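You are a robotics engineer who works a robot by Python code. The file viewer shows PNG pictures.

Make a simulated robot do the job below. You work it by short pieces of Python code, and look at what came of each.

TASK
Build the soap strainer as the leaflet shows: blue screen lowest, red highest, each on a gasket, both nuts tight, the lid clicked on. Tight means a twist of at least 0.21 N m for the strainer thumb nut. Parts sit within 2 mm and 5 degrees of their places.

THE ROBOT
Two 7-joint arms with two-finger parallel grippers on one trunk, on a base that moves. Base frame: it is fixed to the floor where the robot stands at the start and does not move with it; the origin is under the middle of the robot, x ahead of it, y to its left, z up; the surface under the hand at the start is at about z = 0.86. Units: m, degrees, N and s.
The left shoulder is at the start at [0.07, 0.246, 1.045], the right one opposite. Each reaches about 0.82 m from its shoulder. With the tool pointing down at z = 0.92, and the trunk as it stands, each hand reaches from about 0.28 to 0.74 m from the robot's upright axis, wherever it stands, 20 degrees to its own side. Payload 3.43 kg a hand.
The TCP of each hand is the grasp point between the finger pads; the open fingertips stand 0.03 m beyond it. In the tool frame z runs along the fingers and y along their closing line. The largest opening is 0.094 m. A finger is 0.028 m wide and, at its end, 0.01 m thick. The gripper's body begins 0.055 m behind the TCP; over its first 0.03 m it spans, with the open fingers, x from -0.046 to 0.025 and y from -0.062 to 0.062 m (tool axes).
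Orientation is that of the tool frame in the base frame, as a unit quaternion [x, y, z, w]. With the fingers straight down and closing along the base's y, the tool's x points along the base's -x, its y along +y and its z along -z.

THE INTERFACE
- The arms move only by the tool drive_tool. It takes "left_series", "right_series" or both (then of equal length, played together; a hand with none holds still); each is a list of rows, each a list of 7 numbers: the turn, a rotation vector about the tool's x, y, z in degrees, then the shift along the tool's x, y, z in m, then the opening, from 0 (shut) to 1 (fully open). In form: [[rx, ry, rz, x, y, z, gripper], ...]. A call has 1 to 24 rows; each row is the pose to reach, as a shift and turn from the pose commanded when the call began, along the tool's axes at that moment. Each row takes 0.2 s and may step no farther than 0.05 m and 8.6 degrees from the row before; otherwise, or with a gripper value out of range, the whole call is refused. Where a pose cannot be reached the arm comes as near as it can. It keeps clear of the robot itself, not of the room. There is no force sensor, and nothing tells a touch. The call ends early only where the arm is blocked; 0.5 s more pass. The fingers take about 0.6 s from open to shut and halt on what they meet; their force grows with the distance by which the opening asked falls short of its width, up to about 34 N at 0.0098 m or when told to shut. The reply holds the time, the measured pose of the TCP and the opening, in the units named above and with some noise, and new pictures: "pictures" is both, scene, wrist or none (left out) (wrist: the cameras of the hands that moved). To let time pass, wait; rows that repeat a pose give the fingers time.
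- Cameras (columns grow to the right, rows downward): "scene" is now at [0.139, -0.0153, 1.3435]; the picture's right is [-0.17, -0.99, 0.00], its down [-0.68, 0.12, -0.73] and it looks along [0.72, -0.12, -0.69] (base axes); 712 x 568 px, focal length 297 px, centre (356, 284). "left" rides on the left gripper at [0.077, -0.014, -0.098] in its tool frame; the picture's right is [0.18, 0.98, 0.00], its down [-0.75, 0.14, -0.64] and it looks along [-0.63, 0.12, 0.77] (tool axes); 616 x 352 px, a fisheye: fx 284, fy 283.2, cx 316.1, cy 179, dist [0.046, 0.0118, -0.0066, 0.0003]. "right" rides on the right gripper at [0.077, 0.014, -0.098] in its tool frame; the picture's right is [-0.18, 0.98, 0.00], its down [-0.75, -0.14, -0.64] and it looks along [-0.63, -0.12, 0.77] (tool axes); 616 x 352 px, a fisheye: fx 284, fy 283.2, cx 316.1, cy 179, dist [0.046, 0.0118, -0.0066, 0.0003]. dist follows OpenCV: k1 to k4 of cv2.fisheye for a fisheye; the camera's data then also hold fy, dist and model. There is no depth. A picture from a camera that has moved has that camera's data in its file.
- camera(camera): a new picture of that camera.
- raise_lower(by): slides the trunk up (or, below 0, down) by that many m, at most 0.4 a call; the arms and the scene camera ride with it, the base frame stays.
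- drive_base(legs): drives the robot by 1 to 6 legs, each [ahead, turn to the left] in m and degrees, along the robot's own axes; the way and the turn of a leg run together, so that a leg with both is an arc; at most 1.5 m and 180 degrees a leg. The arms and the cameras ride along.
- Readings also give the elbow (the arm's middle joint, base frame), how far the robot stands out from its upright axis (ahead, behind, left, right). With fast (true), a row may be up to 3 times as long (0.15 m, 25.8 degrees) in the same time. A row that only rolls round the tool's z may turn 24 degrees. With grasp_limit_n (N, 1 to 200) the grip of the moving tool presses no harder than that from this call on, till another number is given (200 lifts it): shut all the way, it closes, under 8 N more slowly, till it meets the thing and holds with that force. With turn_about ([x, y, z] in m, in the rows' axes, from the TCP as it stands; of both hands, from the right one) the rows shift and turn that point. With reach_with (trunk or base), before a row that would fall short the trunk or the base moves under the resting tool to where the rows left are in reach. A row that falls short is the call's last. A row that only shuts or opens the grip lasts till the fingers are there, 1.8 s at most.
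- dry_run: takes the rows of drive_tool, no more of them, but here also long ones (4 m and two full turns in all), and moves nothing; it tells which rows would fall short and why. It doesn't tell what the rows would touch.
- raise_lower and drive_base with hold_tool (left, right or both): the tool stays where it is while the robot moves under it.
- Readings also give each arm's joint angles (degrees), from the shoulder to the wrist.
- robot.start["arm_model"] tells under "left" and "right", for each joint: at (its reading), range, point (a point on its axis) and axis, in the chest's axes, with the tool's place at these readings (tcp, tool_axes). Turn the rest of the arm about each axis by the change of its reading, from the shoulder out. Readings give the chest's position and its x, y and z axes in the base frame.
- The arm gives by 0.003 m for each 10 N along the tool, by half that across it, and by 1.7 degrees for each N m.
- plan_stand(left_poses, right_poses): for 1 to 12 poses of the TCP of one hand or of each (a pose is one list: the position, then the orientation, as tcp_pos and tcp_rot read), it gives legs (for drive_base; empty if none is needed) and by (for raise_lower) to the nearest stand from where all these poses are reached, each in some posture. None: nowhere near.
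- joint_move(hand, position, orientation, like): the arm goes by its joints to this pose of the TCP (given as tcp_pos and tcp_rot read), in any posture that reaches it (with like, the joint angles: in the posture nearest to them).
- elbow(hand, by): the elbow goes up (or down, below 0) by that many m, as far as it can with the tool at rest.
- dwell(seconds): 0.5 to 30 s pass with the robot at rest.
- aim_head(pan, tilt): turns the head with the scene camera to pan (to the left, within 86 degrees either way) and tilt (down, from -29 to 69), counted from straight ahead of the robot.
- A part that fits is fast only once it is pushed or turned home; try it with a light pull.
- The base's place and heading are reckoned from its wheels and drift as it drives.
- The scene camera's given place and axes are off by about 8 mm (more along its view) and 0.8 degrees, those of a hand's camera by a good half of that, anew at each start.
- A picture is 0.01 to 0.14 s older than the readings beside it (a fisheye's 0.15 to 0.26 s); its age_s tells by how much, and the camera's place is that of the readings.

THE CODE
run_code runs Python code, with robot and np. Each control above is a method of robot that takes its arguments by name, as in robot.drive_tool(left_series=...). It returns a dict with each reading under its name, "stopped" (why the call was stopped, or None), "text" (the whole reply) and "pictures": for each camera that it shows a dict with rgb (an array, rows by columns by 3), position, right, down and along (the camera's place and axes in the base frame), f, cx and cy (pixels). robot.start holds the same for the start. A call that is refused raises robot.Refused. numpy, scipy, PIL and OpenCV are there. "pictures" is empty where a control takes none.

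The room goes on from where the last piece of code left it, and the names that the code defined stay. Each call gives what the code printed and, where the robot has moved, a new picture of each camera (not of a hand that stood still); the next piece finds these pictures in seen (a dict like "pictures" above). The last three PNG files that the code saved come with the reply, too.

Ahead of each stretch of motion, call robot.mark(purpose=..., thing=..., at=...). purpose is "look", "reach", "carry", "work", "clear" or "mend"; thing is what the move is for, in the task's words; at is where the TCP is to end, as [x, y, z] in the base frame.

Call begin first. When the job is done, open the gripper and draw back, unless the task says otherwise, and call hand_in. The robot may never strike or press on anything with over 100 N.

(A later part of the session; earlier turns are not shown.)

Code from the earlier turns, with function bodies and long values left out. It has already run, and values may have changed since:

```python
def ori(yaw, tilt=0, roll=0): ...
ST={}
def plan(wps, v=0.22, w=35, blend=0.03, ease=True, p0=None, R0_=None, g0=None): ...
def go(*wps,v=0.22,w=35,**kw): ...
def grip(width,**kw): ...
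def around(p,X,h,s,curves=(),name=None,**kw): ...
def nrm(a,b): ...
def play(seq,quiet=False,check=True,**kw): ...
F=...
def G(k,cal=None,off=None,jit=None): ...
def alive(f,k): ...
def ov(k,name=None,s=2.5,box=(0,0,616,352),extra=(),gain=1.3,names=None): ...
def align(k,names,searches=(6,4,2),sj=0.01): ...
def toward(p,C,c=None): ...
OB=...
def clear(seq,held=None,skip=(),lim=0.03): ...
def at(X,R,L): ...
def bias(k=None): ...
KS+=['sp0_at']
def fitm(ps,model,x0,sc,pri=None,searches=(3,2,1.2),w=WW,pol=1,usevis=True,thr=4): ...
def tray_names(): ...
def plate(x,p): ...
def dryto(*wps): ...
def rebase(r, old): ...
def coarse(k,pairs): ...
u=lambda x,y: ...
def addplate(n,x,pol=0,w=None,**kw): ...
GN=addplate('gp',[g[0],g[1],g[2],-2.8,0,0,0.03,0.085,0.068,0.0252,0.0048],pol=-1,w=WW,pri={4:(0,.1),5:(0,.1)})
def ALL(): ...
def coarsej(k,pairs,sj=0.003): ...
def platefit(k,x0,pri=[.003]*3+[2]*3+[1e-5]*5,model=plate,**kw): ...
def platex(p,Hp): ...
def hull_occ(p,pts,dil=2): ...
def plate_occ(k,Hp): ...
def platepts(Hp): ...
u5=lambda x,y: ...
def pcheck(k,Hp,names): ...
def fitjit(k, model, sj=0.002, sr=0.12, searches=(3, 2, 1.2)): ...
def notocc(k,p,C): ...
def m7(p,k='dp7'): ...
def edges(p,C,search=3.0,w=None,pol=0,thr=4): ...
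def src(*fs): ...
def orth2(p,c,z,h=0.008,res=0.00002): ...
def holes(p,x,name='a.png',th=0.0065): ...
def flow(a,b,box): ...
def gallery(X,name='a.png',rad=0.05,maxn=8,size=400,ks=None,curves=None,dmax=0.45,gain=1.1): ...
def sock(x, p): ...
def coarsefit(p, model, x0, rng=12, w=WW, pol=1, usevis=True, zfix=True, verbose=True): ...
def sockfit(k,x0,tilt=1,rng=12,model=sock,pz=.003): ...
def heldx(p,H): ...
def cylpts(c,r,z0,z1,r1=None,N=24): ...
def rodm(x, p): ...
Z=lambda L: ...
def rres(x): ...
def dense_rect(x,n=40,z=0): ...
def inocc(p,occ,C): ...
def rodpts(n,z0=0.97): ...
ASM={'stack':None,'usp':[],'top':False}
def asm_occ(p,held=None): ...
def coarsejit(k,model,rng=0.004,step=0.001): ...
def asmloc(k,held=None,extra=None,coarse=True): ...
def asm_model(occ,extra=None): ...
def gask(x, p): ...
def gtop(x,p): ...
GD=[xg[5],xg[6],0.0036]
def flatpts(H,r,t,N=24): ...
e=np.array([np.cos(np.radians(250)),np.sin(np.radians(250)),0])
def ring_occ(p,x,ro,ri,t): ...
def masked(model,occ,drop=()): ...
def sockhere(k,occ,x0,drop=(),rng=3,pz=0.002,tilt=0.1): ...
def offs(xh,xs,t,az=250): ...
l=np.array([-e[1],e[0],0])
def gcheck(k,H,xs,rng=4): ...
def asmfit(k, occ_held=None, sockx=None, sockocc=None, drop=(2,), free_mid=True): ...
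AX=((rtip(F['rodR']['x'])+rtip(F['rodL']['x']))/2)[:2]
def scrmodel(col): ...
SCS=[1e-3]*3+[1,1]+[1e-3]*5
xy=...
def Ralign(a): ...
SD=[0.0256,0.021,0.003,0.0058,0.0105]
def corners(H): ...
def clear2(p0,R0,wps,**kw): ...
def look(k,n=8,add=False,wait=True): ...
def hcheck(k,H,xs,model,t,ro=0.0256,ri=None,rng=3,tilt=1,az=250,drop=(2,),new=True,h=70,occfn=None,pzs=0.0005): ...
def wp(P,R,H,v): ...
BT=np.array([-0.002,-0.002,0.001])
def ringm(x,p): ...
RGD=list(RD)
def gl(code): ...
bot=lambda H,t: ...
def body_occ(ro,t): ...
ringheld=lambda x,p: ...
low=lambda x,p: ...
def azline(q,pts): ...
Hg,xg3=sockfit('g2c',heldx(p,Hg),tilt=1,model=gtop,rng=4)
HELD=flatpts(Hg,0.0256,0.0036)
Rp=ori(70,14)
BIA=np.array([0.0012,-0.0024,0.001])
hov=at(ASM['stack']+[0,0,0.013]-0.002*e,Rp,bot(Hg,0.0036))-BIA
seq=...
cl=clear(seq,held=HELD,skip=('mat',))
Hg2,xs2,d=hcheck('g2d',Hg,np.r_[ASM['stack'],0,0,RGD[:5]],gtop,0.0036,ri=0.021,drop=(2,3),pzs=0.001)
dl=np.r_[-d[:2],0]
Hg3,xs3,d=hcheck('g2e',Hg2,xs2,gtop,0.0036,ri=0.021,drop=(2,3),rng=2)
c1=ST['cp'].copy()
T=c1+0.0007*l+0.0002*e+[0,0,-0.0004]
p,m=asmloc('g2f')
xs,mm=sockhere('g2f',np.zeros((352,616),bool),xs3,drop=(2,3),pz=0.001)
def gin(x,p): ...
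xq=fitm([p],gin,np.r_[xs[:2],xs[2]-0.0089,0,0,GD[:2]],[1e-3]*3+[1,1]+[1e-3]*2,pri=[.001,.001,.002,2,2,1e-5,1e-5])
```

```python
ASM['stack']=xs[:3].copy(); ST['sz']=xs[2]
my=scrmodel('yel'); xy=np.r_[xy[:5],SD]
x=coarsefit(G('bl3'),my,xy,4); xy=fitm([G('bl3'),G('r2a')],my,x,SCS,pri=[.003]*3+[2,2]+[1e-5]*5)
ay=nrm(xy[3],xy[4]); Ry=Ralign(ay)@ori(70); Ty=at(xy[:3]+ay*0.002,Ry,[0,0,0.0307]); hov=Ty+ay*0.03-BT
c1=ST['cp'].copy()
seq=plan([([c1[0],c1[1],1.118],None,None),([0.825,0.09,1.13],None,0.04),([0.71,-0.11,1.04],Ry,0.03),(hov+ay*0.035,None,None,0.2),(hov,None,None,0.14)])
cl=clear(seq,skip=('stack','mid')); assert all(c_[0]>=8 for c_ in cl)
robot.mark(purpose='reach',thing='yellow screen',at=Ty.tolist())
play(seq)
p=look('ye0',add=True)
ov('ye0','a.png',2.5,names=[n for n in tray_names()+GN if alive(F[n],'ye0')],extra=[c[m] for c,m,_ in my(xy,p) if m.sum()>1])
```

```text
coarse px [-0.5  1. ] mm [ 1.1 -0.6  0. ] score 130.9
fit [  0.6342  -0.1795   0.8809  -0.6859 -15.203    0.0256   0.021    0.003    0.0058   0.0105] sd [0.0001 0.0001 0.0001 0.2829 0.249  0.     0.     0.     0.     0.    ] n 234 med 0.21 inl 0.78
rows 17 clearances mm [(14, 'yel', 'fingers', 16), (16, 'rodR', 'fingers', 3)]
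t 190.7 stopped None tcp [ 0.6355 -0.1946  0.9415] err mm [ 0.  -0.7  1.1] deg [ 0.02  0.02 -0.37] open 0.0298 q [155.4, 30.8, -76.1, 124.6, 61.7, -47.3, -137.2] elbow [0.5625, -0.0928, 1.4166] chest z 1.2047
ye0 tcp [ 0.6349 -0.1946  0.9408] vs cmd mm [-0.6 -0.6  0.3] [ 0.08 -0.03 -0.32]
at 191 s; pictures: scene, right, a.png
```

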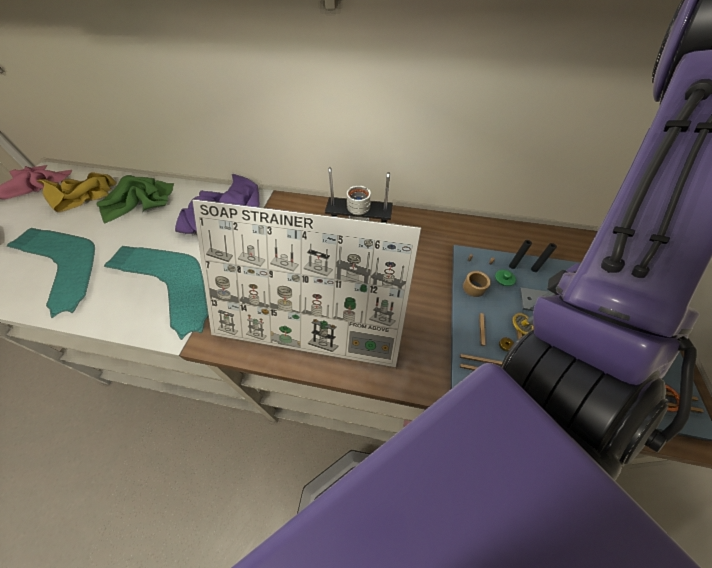

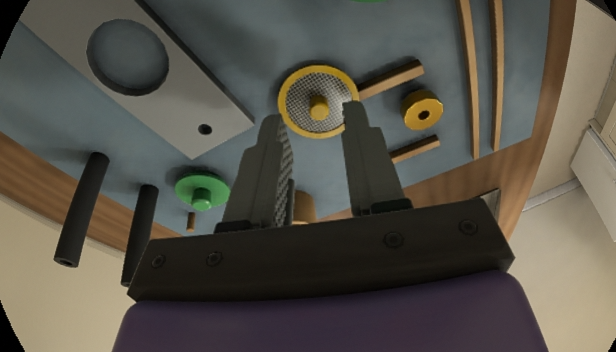

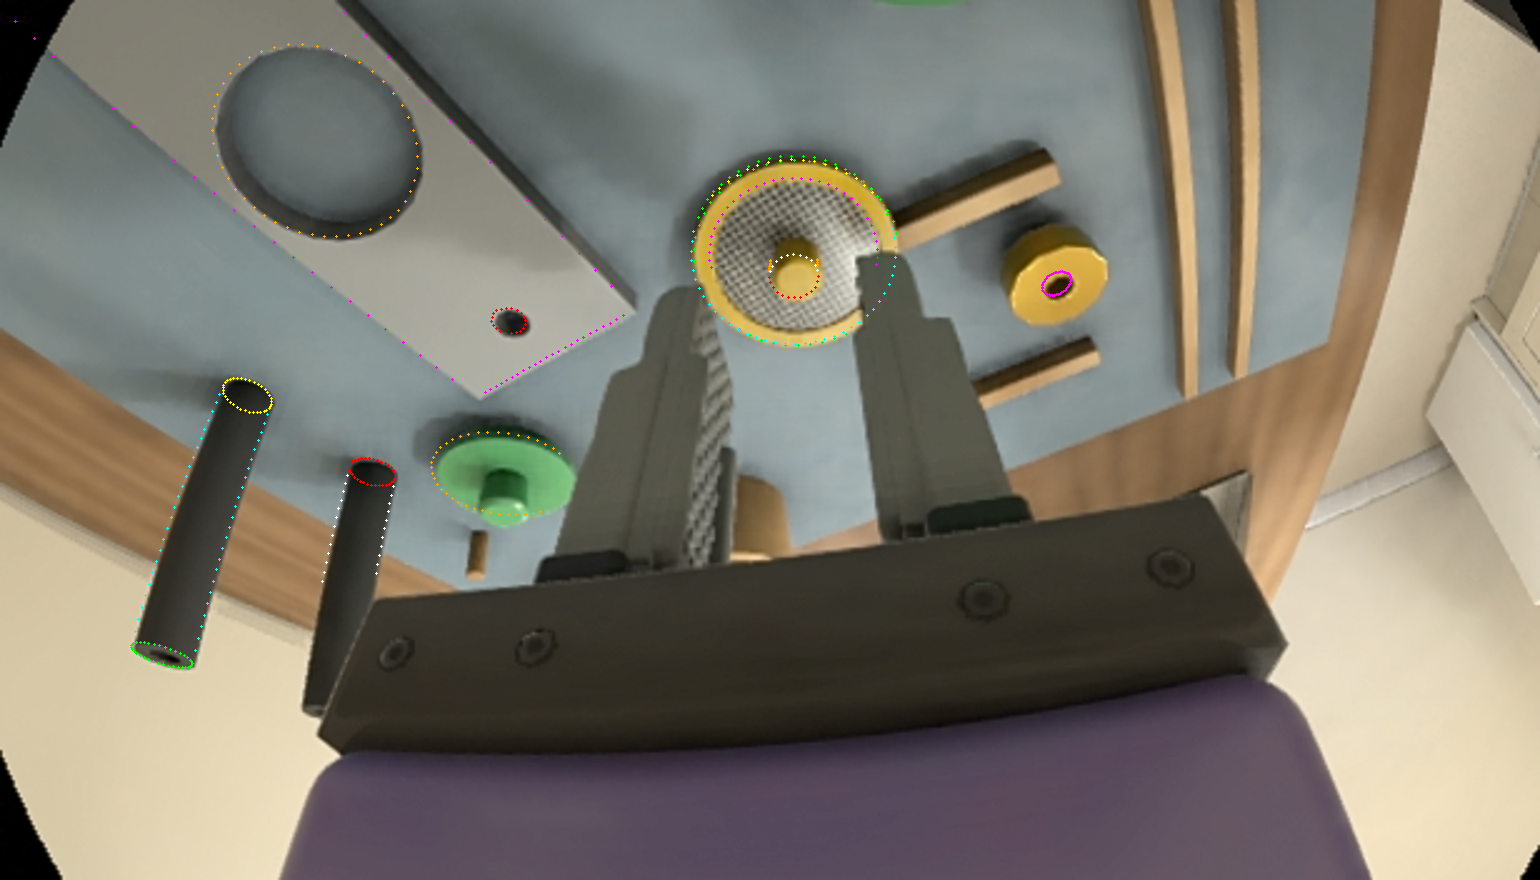

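```python
align('ye0',GN+['sp3','sp3b','sp3t','sp2','sp2b','nut1'],searches=(3,2,1.2),sj=0.002); p=G('ye0')
Hx,xy1=sockfit('ye0',xy,tilt=0.5,model=my,rng=3,pz=0.0005); b=bias('ye0'); print(b)
T=at(xy1[:3]+ay*0.0022,Ry,[0,0,0.0307])-b
seq=plan([(T+ay*0.014,Ry,0.026,0.07),(T,Ry,0.022,0.05)]); cl=clear(seq,skip=('yel','mat')); assert all(c_[0]>=6 for c_ in cl)
play(seq)
p=look('ye1')
align('ye1',GN+['sp3','sp3b','sp3t','sp2','sp2b','nut1'],searches=(3,2,1.2),sj=0.002)
Hy,xy2=sockfit('ye1',xy1,tilt=0.3,model=my,rng=3,pz=0.0005); corners(Hy)
```

```text
align ye0 [ 0.1 -1.1 -0.3] [('gp', 54, 0.1), ('gpB', 49, 0.19), ('gpL', 21, 0.11), ('sp3', 44, 0.1), ('sp3b', 18, 0.1), ('sp3t', 17, 0.1), ('sp2', 22, 0.2), ('sp2b', 17, 0.0), ('nut1', 49, 0.19)]
coarse px [0.5 0.5] mm [-0.1  0.5  0. ] score 123.9
fit [  0.6341  -0.1796   0.8807  -0.7127 -15.1096   0.0256   0.021    0.003    0.0058   0.0105] sd [0.0001 0.0002 0.0003 0.3756 0.3613 0.     0.     0.     0.     0.    ] n 119 med 0.16 inl 0.89
in tool [0.0008 0.0016 0.0619] [-0.0022 -0.0008 -1.    ]
[-0.0005 -0.0017  0.    ]
rows 5 clearances mm []
t 192.9 stopped None tcp [ 0.6328 -0.1886  0.9148] err mm [-1.4 -2.1  2.4] deg [-0.04  0.11 -0.36] open 0.0231 q [154.2, 35.2, -73.2, 124.1, 63.8, -42.6, -141.4] elbow [0.5779, -0.1034, 1.4017] chest z 1.205
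ye1 tcp [ 0.6332 -0.1871  0.9137] vs cmd mm [-1.  -0.6  1.4] [ 0.09  0.03 -0.49]
align ye1 [-0.3 -1.8 -0.6] [('gp', 51, 0.1), ('gpB', 49, 0.21), ('gpL', 21, 0.2), ('sp3', 44, 0.1), ('sp3b', 18, 0.1), ('sp3t', 15, 0.11), ('sp2', 13, 0.2), ('sp2b', 18, 0.1), ('nut1', 49, 0.31)]
coarse px [-0.5  1. ] mm [0.6 0.5 0. ] score 72.7
fit [  0.6342  -0.1795   0.8806  -0.7321 -15.0945   0.0256   0.021    0.003    0.0058   0.0105] sd [0.0001 0.0002 0.0003 0.2849 0.2603 0.     0.     0.     0.     0.    ] n 71 med 0.24 inl 0.8
in tool [-0.0008 -0.0006  0.0339] [-0.0015  0.0005 -1.    ]
tip corners over the rim plane mm [3.2, 3.2, 3.1, 3.1] knob [-0.0008 -0.0006  0.0279]
at 193 s; pictures: scene, right
```

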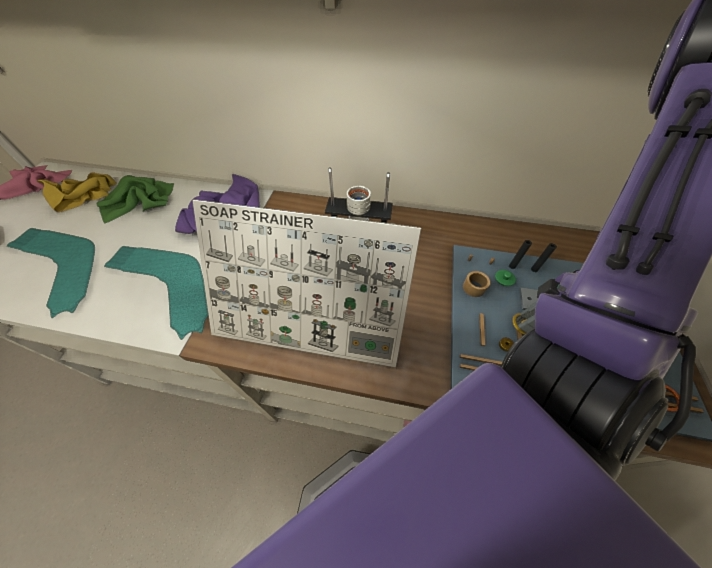

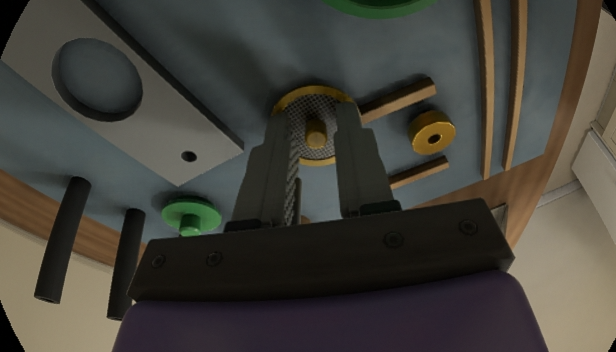

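```python
c1=ST['cp'].copy(); T=c1-ay*0.0008
play([(T,ST['cR'],0.017/0.094),(T,ST['cR'],0.0)],grasp_limit_n=15); assert 0.009<ST['o']<0.013
F['yel']['t1']='ye1'; OB.pop('yel')
Hy={'c':np.array([-0.0008,-0.0002,0.0332]),'n':np.array([0,0,-1.]),'dim':np.array(SD)}
HELD=flatpts(Hy,0.0256,0.003); Rp=ori(70,6); BIA=np.array([0.0018,-0.003,0.0012])
hov=at(ASM['stack']+[0,0,0.011]-0.0015*e,Rp,bot(Hy,0.003))-BIA
robot.mark(purpose='carry',thing='yellow screen',at=(hov+[0,0,-0.018]).tolist())
seq=plan([(T+ay*0.025,None,None,0.08),([0.665,-0.17,1.0],None,None),([0.74,-0.06,1.07],ori(70,10),None),([0.815,0.10,1.13],Rp,None),([0.85,0.195,1.135],None,None),([hov[0],hov[1],1.12],None,None,0.18),(hov+[0,0,0.025],None,None,0.15),(hov,None,None,0.1)])
cl=clear(seq,held=HELD,skip=('mat',)); assert all(c_[0]>=8 or c_[1] in('stack',) for c_ in cl)
play(seq)
Hy2,xs2,d=hcheck('ye2',Hy,np.r_[ASM['stack'],0,0,RGD[:5]],my,0.003,drop=(2,3))
```

```text
t 194.6 stopped None tcp [ 0.6338 -0.1876  0.9125] err mm [-0.4 -1.3  0.9] deg [ 0.05  0.17 -0.35] open 0.0111 q [154.1, 35.4, -73.0, 124.0, 63.6, -42.5, -141.3] elbow [0.5785, -0.1027, 1.3978] chest z 1.205
rows 19 clearances mm [(7, 'stack', 'held', 18), (14, 'stack', 'fingers', 18), (22, 'rodR', 'held', 14), (29, 'lamp', 'wrist', 13), (29, 'rodR', 'fingers', 14)]
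t 198.9 stopped None tcp [0.8682 0.2258 1.0623] err mm [ 0.4 -3.2  2.8] deg [ 0.04  0.17 -0.38] open 0.0111 q [124.0, -7.2, -39.7, 69.1, 67.0, -78.8, -42.7] elbow [0.5425, 0.1511, 1.3499] chest z 1.2048
ye2 tcp [0.8676 0.227  1.0611] vs cmd mm [-0.3 -2.   1.6] [ 0.26  0.24 -0.35]
bias [ 0.4 -2.2  1. ] held [-0.0004 -0.0002  0.0333] [ 0.0044  0.0026 -1.    ] socket [0.871  0.229  1.0137] off axis [-0.1 -0.3]
held bottom minus socket top mm: xyz [-1.2  1.8 10.8] lead -1.3 side -1.7
at 199 s; pictures: scene, right, a.png
```

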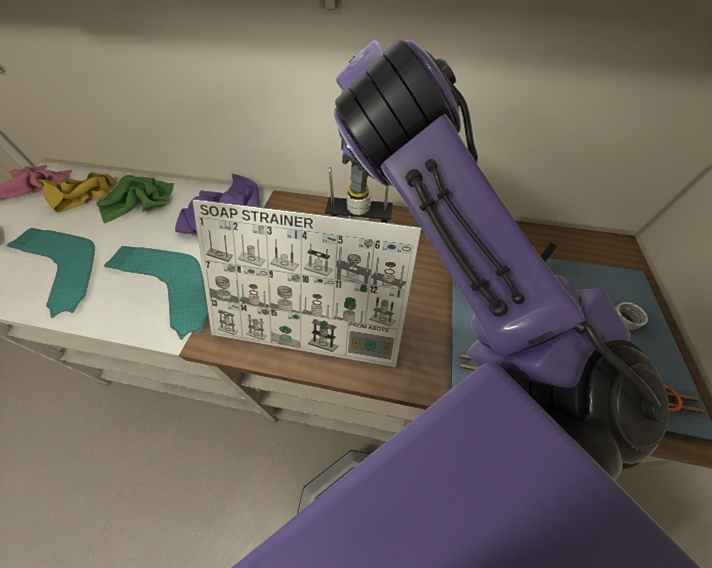

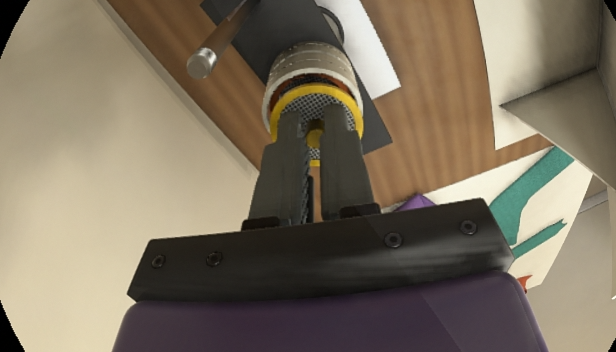

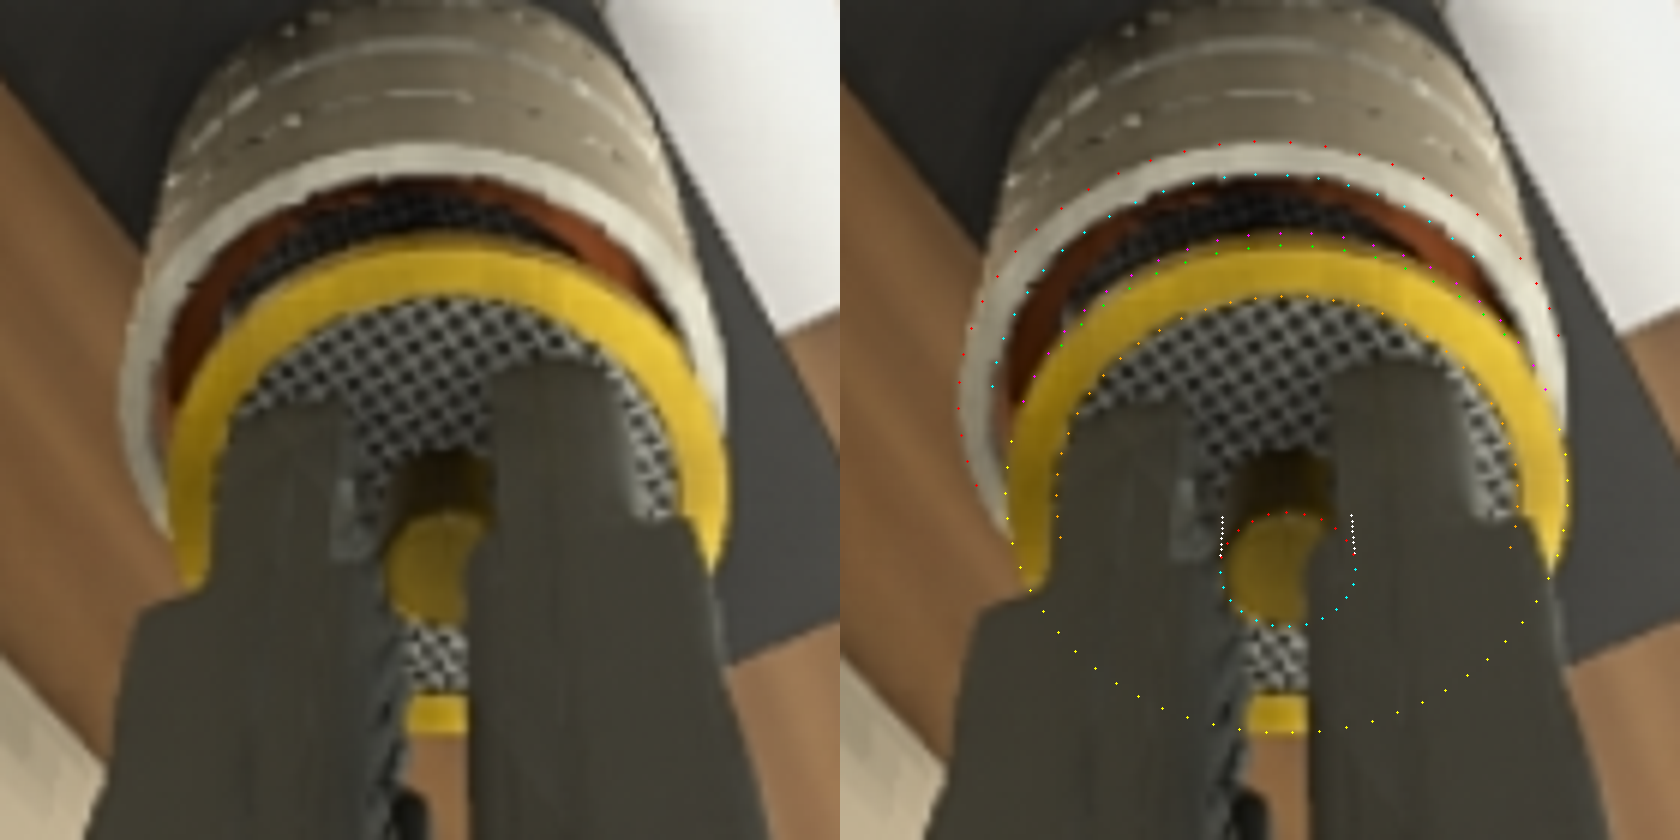

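```python
def insert(H,t,d,tl0,tl1,depth,dip=2.7e-3,extra=np.zeros(3)):
    HB=dict(c=bot(H,t)); c1=ST['cp'].copy(); R1=ST['cR'].copy(); P=c1+R1@HB['c']-d; sg=np.sign(tl0-tl1)
    go(wp(P-sg*0.0009*e+[0,0,dip],R1,HB,0.03),wp(P+sg*0.0003*e+[0,0,-0.0005],R1,HB,0.012),wp(P+extra+[0,0,-depth],ori(70,tl1),HB,0.015),w=10)
insert(Hy2,0.003,d,6,1,0.0078)
Hy3,xs3,d=hcheck('ye3',Hy2,xs2,masked(my,np.zeros((352,616),bool),drop=(1,2)),0.003,drop=(2,3),rng=2)
```

```text
t 201.6 stopped None tcp [0.8717 0.2272 1.0443] err mm [ 1.6 -3.   3.2] deg [ 0.06 -0.08 -0.36] open 0.0111 q [119.6, -6.7, -40.0, 63.8, 64.4, -81.8, -37.6] elbow [0.5544, 0.1566, 1.3287] chest z 1.2048
ye3 tcp [0.8711 0.2286 1.0438] vs cmd mm [ 1.  -1.6  2.6] [ 0.1  -0.04 -0.28]
bias [ 1.6 -1.6  1.3] held [-0.0002 -0.0002  0.0331] [ 0.0071  0.     -1.    ] socket [0.8713 0.2291 1.0136] off axis [ 0.3 -0.2]
held bottom minus socket top mm: xyz [ 0.9  0.4 -7.2] lead -0.7 side 0.7
at 202 s; pictures: scene, right, a.png
```

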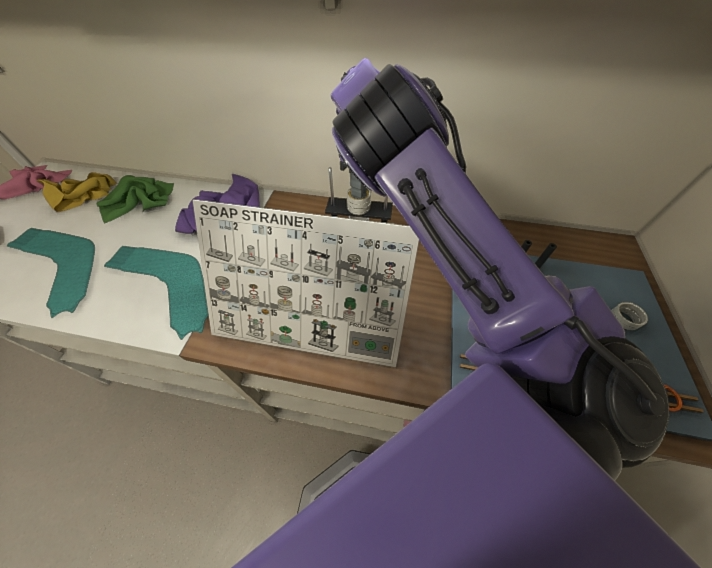

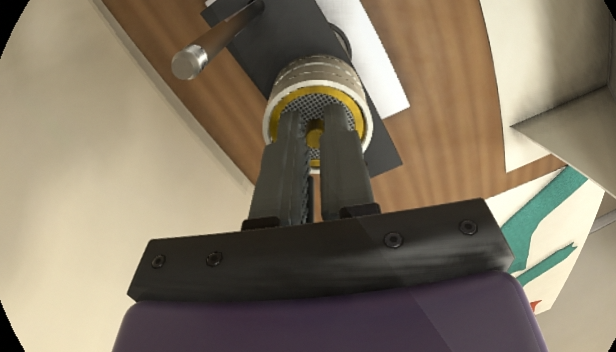

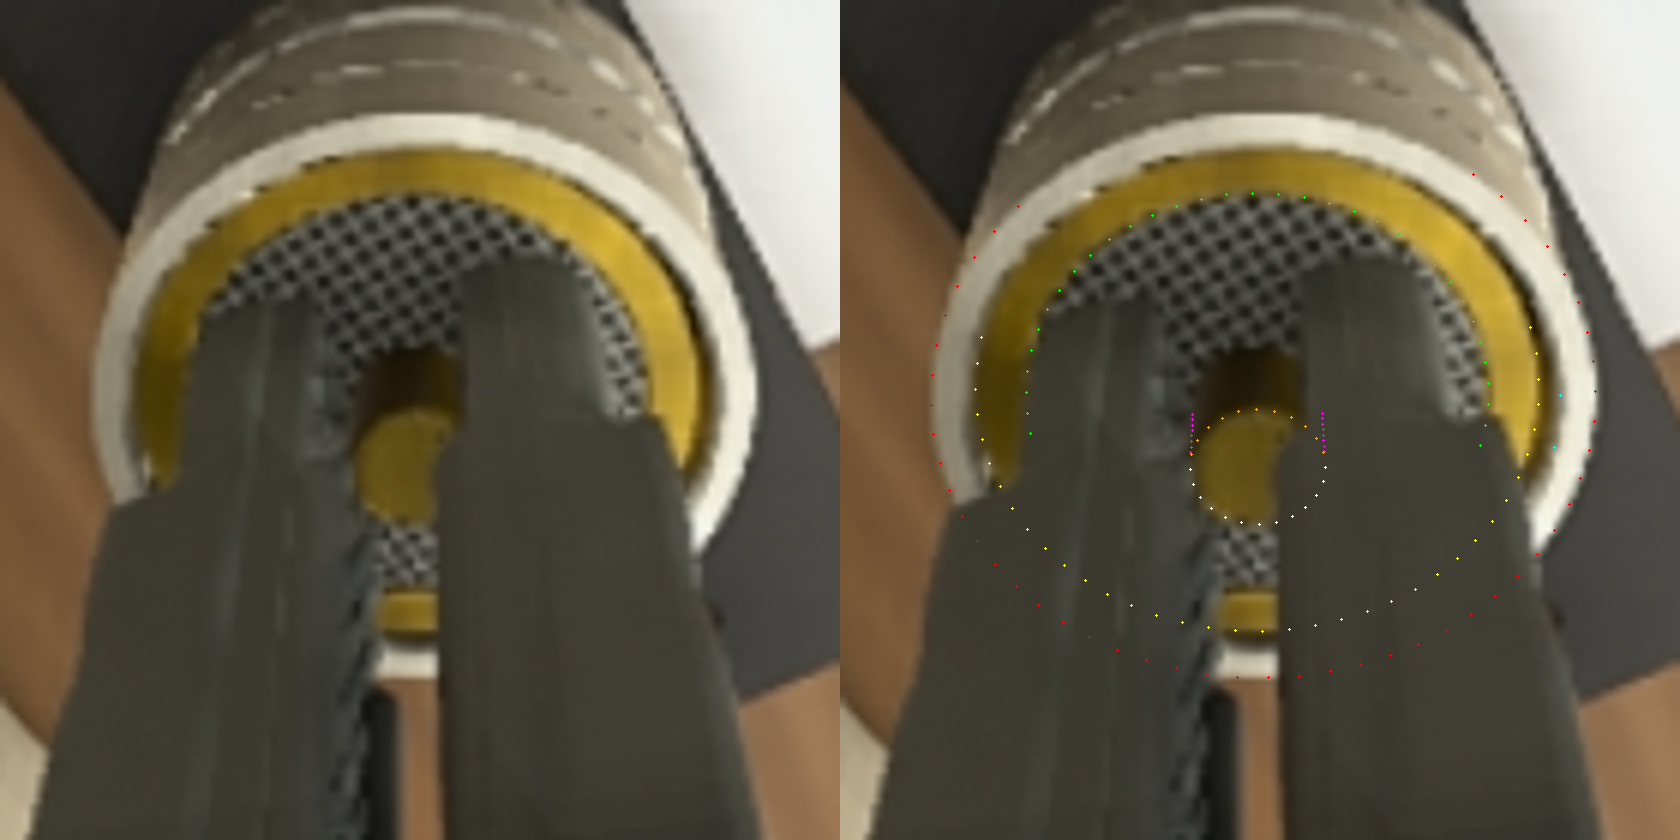

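```python
robot.mark(purpose='clear',thing='yellow screen',at=[0.87,0.23,1.12])
grip(0.017)
p=look('ye4'); p,m=asmloc('ye4')
Hx,xq=sockfit('ye4',np.r_[xs3[:2],xs3[2]-0.0046,0,0,SD],tilt=2,model=masked(my,np.zeros((352,616),bool),drop=(1,2)),rng=2,pz=0.002); print('screen top under rim',(xs3[2]-xq[2])*1e3)
around(p,xq[:3],70,6,[c[m] for c,m,_ in my(xq,p) if m.sum()>1],'b.png',gain=1.2)
ASM['stack']=xs3[:3].copy(); ST['sz']=xs3[2]+0.007
assert abs(xs3[2]-xq[2]-0.0046)<0.002 and np.abs(xq[3:5]).max()<3
r1=F['ring1']['x'][:3].copy(); Rr=ori(60); Tr=r1+[0,0,0.016]; hov=Tr+[0,0,0.035]-BT
c1=ST['cp'].copy()
seq=plan([(c1+[0,0,0.02],None,0.017,0.1),([c1[0],c1[1],1.118],None,0.03),([0.835,0.10,1.13],ori(68),0.05),([0.705,-0.34,1.03],Rr,0.078),(hov+[0,0,0.035],None,None,0.2),(hov,None,None,0.14)])
cl=clear(seq,skip=('stack','mid')); assert all(c_[0]>=8 for c_ in cl)
robot.mark(purpose='reach',thing='white ring',at=Tr.tolist())
play(seq)
p=look('r1a',add=True)
ov('r1a','a.png',2.5,names=[n for n in tray_names()+GN if alive(F[n],'r1a')])
```

```text
t 202.6 stopped None tcp [0.872  0.2277 1.0439] err mm [ 1.9 -2.5  2.8] deg [ 0.06 -0.08 -0.36] open 0.0171 q [119.5, -6.7, -40.0, 63.6, 64.4, -81.8, -37.6] elbow [0.5563, 0.1564, 1.3262] chest z 1.2048
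ye4 tcp [0.8713 0.2286 1.0434] vs cmd mm [ 1.2 -1.6  2.3] [ 0.09 -0.03 -0.29]
coarse jit mm [0. 0. 0.]
jit [ 0.0006  0.0001 -0.0013  0.1375  0.0504 -0.0708] sd [0.0001 0.0001 0.0003 0.0652 0.0728 0.0846] [(44, 0.11), (15, 0.1), (29, 0.51), (51, 0.3), (0, 0)]
true-cmd mm [ 1.8 -1.5  1. ]
coarse px [0.5 1. ] mm [0.1 0.7 0. ] score 40.6
fit [ 0.8719  0.2292  1.0091 -0.8873  0.1992  0.0256  0.021   0.003   0.0058  0.0105] sd [0.0003 0.0003 0.0006 1.1645 0.8223 0.     0.     0.     0.     0.    ] n 39 med 0.15 inl 0.9
in tool [0.0003 0.0002 0.033 ] [-0.0188  0.0171 -0.9997]
screen top under rim 4.459250241134249
rows 22 clearances mm [(18, 'rodR', 'fingers', 4), (24, 'ring1', 'fingers', 21)]
t 207.9 stopped None tcp [ 0.6828 -0.4125  0.9487] err mm [-2.2 -1.7 -0.3] deg [ 0.06 -0.1  -0.41] open 0.0784 q [153.8, 51.1, -89.5, 87.4, 51.1, -55.3, -118.4] elbow [0.5893, -0.1645, 1.3477] chest z 1.2052
r1a tcp [ 0.6826 -0.411   0.9482] vs cmd mm [-2.4 -0.3 -0.8] [ 0.06 -0.05 -0.22]
at 208 s; pictures: scene, right, b.png, a.png
```

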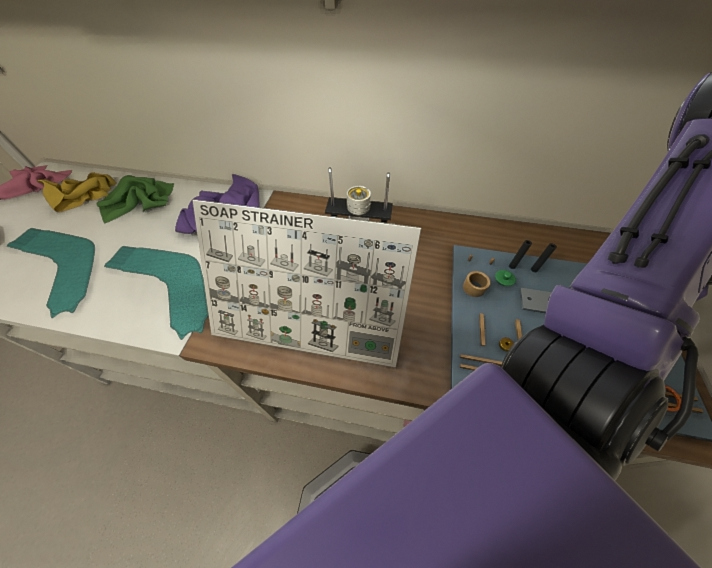

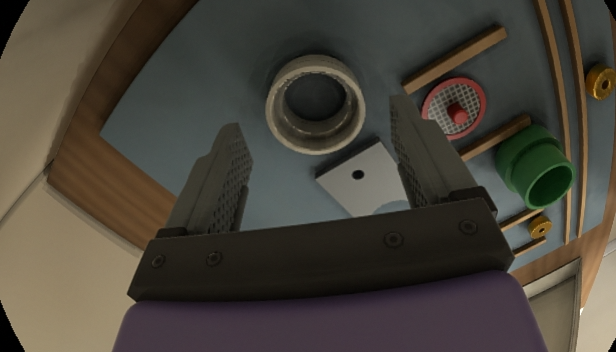

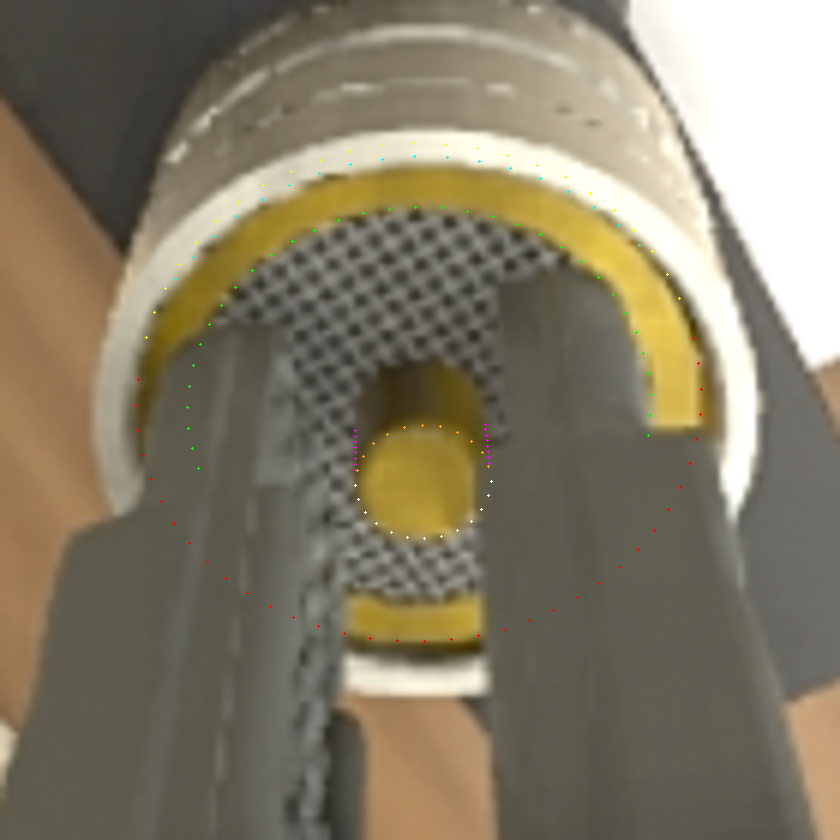

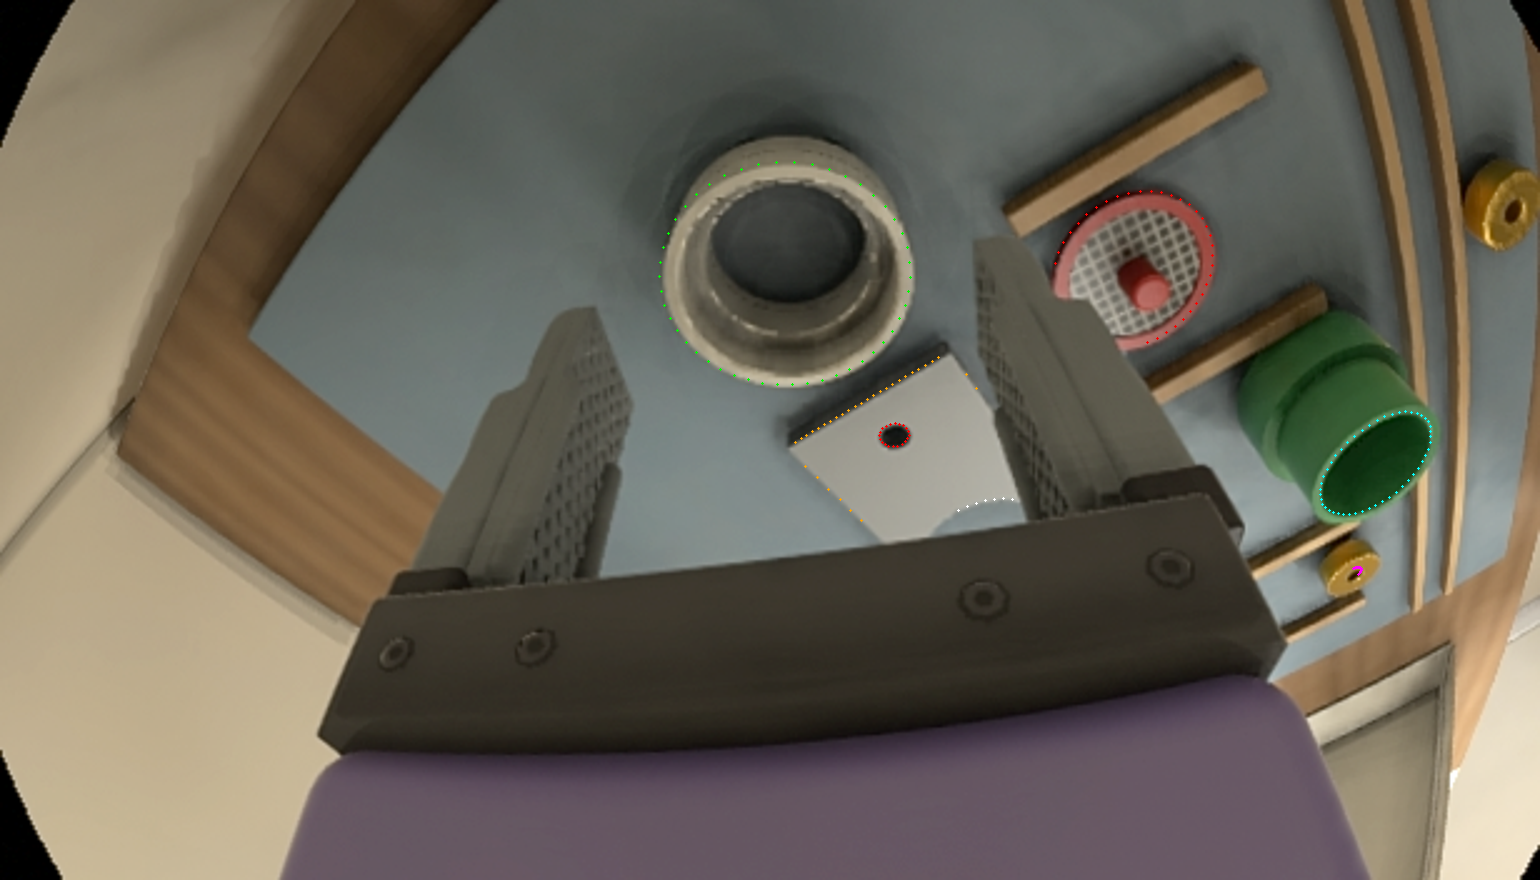

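```python
align('r1a',GN+['red','hop'],searches=(3,2,1.2),sj=0.002)
Hx,xr=sockfit('r1a',np.r_[r1,0,0,RGD],tilt=0.05,model=ringm,rng=4,pz=0.001); b=bias('r1a'); print(b)
T=xr[:3]+[0,0,0.016]-b
seq=plan([(T,Rr,0.068,0.07)]); seq.append((T,Rr,0.0))
play(seq,grasp_limit_n=18); assert 0.056<ST['o']<0.061
p=look('r1b')
Hr,xr2=sockfit('r1b',np.r_[xr[:5],RGD],tilt=0.3,model=ringm,rng=6)
around(p,xr2[:3],80,5,[c[m] for c,m,_ in ringm(xr2,p) if m.sum()>1],'b.png',gain=1.2)
assert abs(Hr['c'][1])<0.001 and abs(Hr['c'][2]-0.016)<0.003
F['ring1']['t1']='r1a'; OB.pop('ring1')
HELD=np.r_[cylpts(Hr['c'],0.0297,Hr['c'][2],Hr['c'][2]+0.0231),cylpts(Hr['c'],0.0256,Hr['c'][2]+0.0231,Hr['c'][2]+0.0285)]
Rp=ori(70,4); BIA=np.array([0.0012,-0.0022,0.0012])
hov=at(ASM['stack']+[0,0,0.012]-0.001*e,Rp,bot(Hr,0.0285))-BIA
c1=ST['cp'].copy()
seq=plan([(c1+[0,0.0,0.03],None,None,0.1),([0.71,-0.32,1.03],None,None),([0.795,0.05,1.125],Rp,None),([0.83,0.19,1.14],None,None),([hov[0]-0.003,hov[1],1.125],None,None,0.18),(hov+[0,0,0.025],None,None,0.15),(hov,None,None,0.1)])
cl=clear(seq,held=HELD,skip=('mat',)); assert all(c_[0]>=8 or c_[1] in('stack',) for c_ in cl)
robot.mark(purpose='carry',thing='white ring',at=(hov+[0,0,-0.017]).tolist())
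play(seq)
Hr2,xs2,d=hcheck('r1c',Hr,np.r_[ASM['stack'],0,0,RGD[:5]],ringheld,0.0285,tilt=0.3,occfn=body_occ(0.0297,0.0245),h=85,drop=(2,3),rng=2,pzs=0.0002)
```

```text
align r1a [ 0.  -0.6 -0.1] [('gp', 28, 0.1), ('gpR', 21, 0.2), ('red', 34, 0.2), ('hop', 48, 0.11)]
coarse px [1. 0.] mm [-0.4  0.4  0. ] score 163.8
fit [ 0.6827 -0.4126  0.8991  0.0017  0.0035  0.0295  0.0263  0.0208  0.0125  0.0231  0.0285] sd [0.0001 0.0001 0.0002 0.0489 0.0489 0.     0.     0.     0.     0.     0.    ] n 177 med 0.2 inl 0.78
in tool [ 0.0009 -0.0006  0.049 ] [-0.0019 -0.0013 -1.    ]
[-0.0024 -0.0008 -0.0009]
t 210.6 stopped None tcp [ 0.6832 -0.4127  0.9166] err mm [-1.9 -0.9  0.6] deg [ 0.06 -0.1  -0.25] open 0.058 q [153.1, 55.6, -87.0, 85.3, 50.0, -51.9, -119.3] elbow [0.591, -0.1779, 1.3299] chest z 1.2052
r1b tcp [ 0.6829 -0.412   0.9164] vs cmd mm [-2.3 -0.2  0.4] [ 0.11  0.03 -0.24]
coarse px [1.  2.5] mm [0.6 1.5 0. ] score 125.7
fit [ 0.6834 -0.4115  0.8995  0.0923  0.1752  0.0295  0.0263  0.0208  0.0125  0.0231  0.0285] sd [0.0001 0.0001 0.0002 0.1689 0.1623 0.     0.     0.     0.     0.     0.    ] n 156 med 0.22 inl 0.76
in tool [-0.0006 -0.0002  0.0169] [-0.005   0.0006 -1.    ]
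rows 23 clearances mm [(2, 'stack', 'held', 22), (18, 'stack', 'fingers', 22), (23, 'rodR', 'held', 17), (24, 'lamp', 'wrist', 17)]
t 216.1 stopped None tcp [0.8691 0.2252 1.0703] err mm [ 0.1 -3.7  0.7] deg [-0.01  0.22 -0.2 ] open 0.058 q [123.9, -7.0, -40.0, 67.0, 65.7, -81.8, -39.9] elbow [0.5467, 0.1492, 1.3474] chest z 1.207
r1c tcp [0.8685 0.226  1.0703] vs cmd mm [-0.5 -2.9  0.8] [ 0.09  0.08 -0.26]
bias [ 0.1 -3.2  0.3] held [-0.0006 -0.0002  0.0167] [-0.0042  0.0003 -1.    ] socket [0.8713 0.2288 1.0136] off axis [ 0.2 -0.5]
held bottom minus socket top mm: xyz [-0.8  0.3 11.3] lead 0.0 side -0.9
at 217 s; pictures: scene, right, b.png, a.png
```

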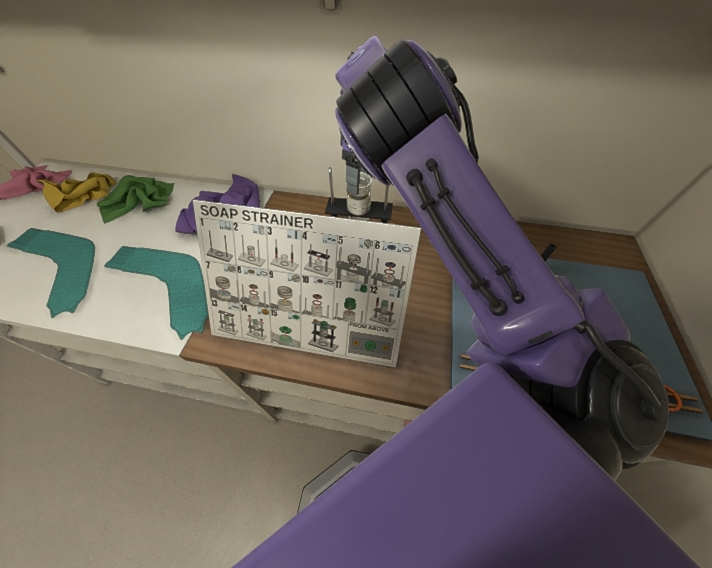

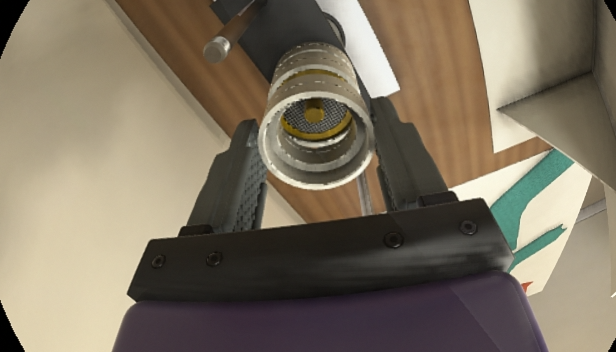

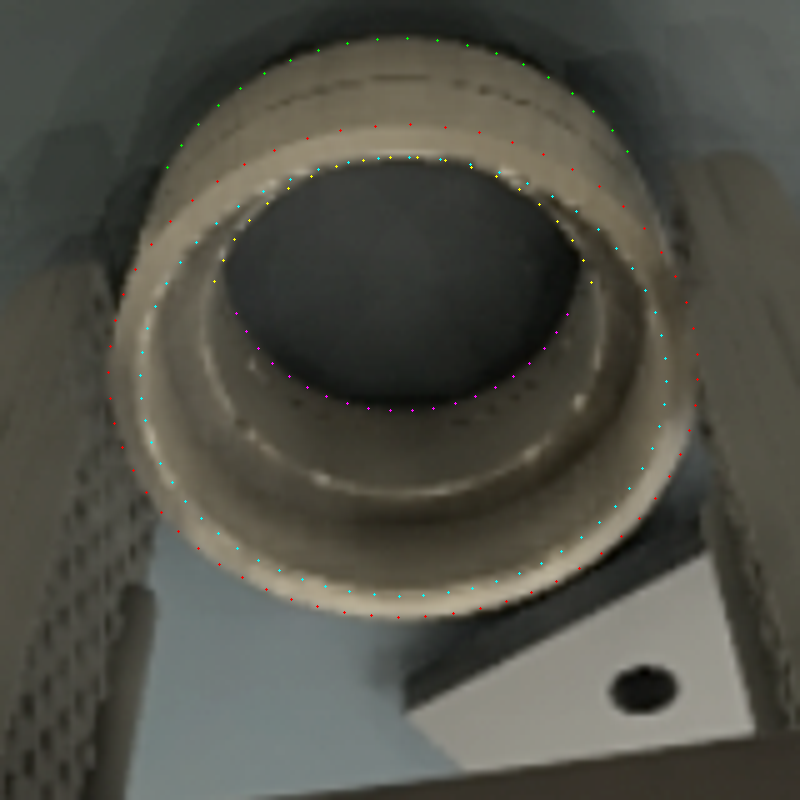

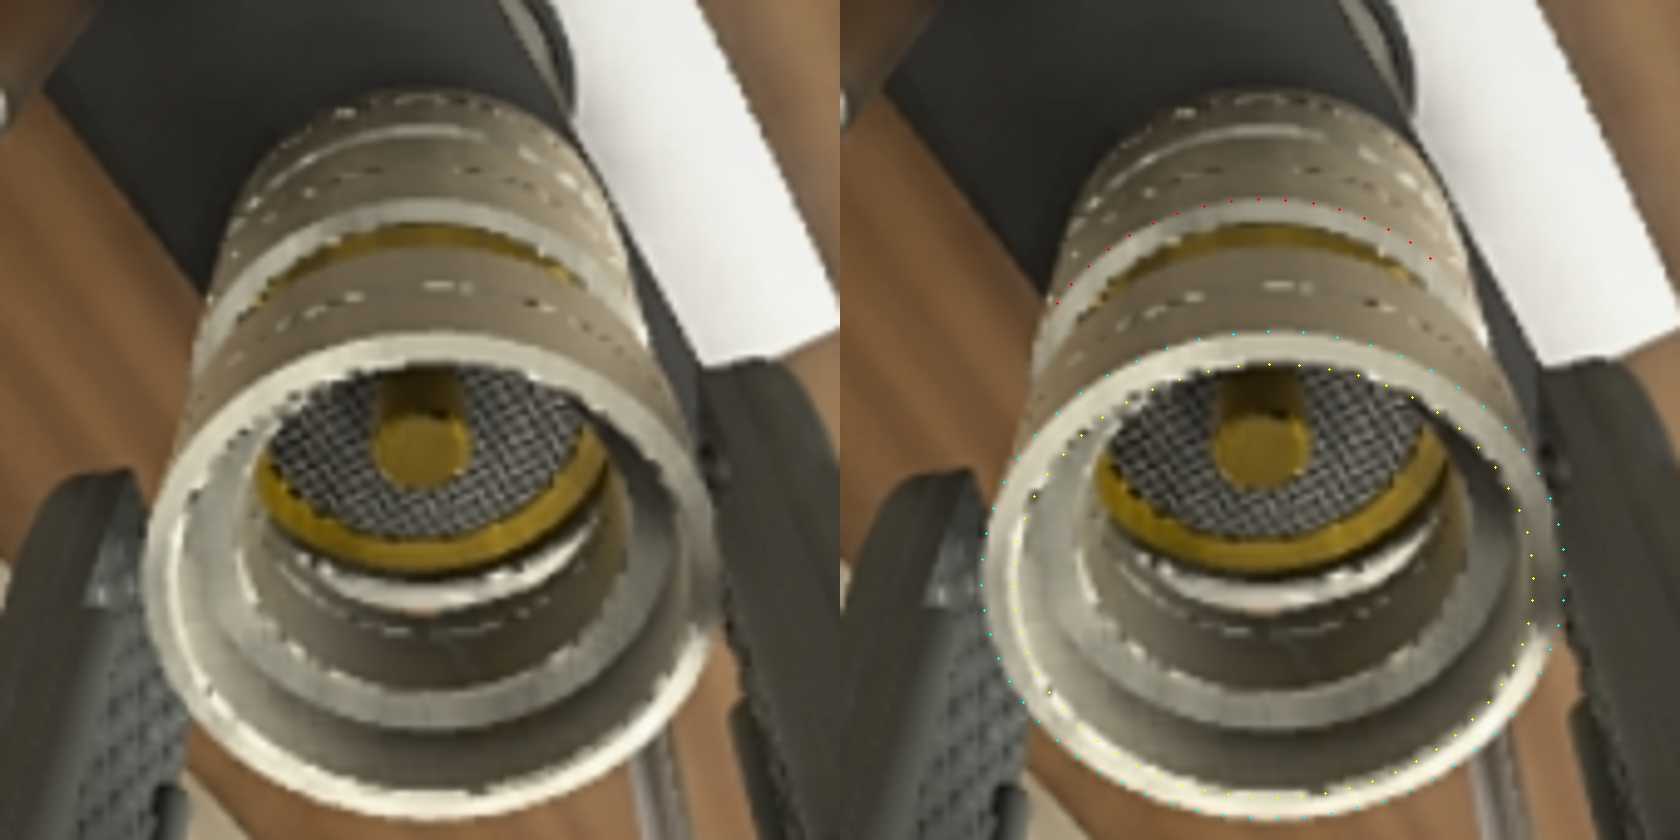

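```python
Hr2['n']=np.array([-0.003,0.001,-1.0])
insert(Hr2,0.0285,d+[0.0003,0,0],4,0,0.0042,dip=0.002,extra=np.array([-0.0005,0,0]))
p=look('r1d'); p,m=asmloc('r1d',HELD)
Hr3,xr3=sockfit('r1d',heldx(p,Hr2),tilt=0.5,model=ringheld,rng=2); print('ring',xr3[:5],'off axis',((xr3[:2]-AX)*1e3).round(1),'over last top',(xr3[2]-ASM['stack'][2])*1e3)
around(p,xr3[:3]-[0,0,0.025],90,5,[c[m] for c,m,_ in ringm(xr3,p) if m.sum()>1],'a.png',gain=1.1)
```

```text
t 218.1 stopped None tcp [0.8708 0.2287 1.0567] err mm [ 0.7 -2.9  2.5] deg [ 0.32 -0.06 -0.2 ] open 0.058 q [120.3, -6.5, -40.0, 62.4, 63.8, -84.3, -35.7] elbow [0.5545, 0.1526, 1.3335] chest z 1.207
r1d tcp [0.871  0.2292 1.0565] vs cmd mm [ 0.9 -2.4  2.3] [ 0.3  -0.01 -0.18]
coarse jit mm [0. 0. 0.]
jit [ 0.0005  0.0002 -0.0013  0.0821  0.0644 -0.0283] sd [0.0002 0.0001 0.0004 0.0912 0.0694 0.0917] [(26, 0.18), (11, 0.11), (30, 0.5), (36, 0.19), (17, 0.1)]
true-cmd mm [ 1.3 -2.2  1. ]
coarse px [ 0.5 -0.5] mm [-0.4 -0.1  0. ] score 102.7
fit [ 0.8719  0.23    1.0384  0.0934 -0.2307  0.0295  0.0263  0.0208  0.0125  0.0231  0.0285] sd [0.0001 0.0002 0.0003 0.2902 0.3153 0.     0.     0.     0.     0.     0.    ] n 92 med 0.17 inl 0.73
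in tool [-0.0007 -0.0002  0.0168] [-0.0029 -0.     -1.    ]
ring [ 0.8719  0.23    1.0384  0.0934 -0.2307] off axis [0.9 0.7] over last top 24.84462431518675
at 219 s; pictures: scene, right, a.png
```

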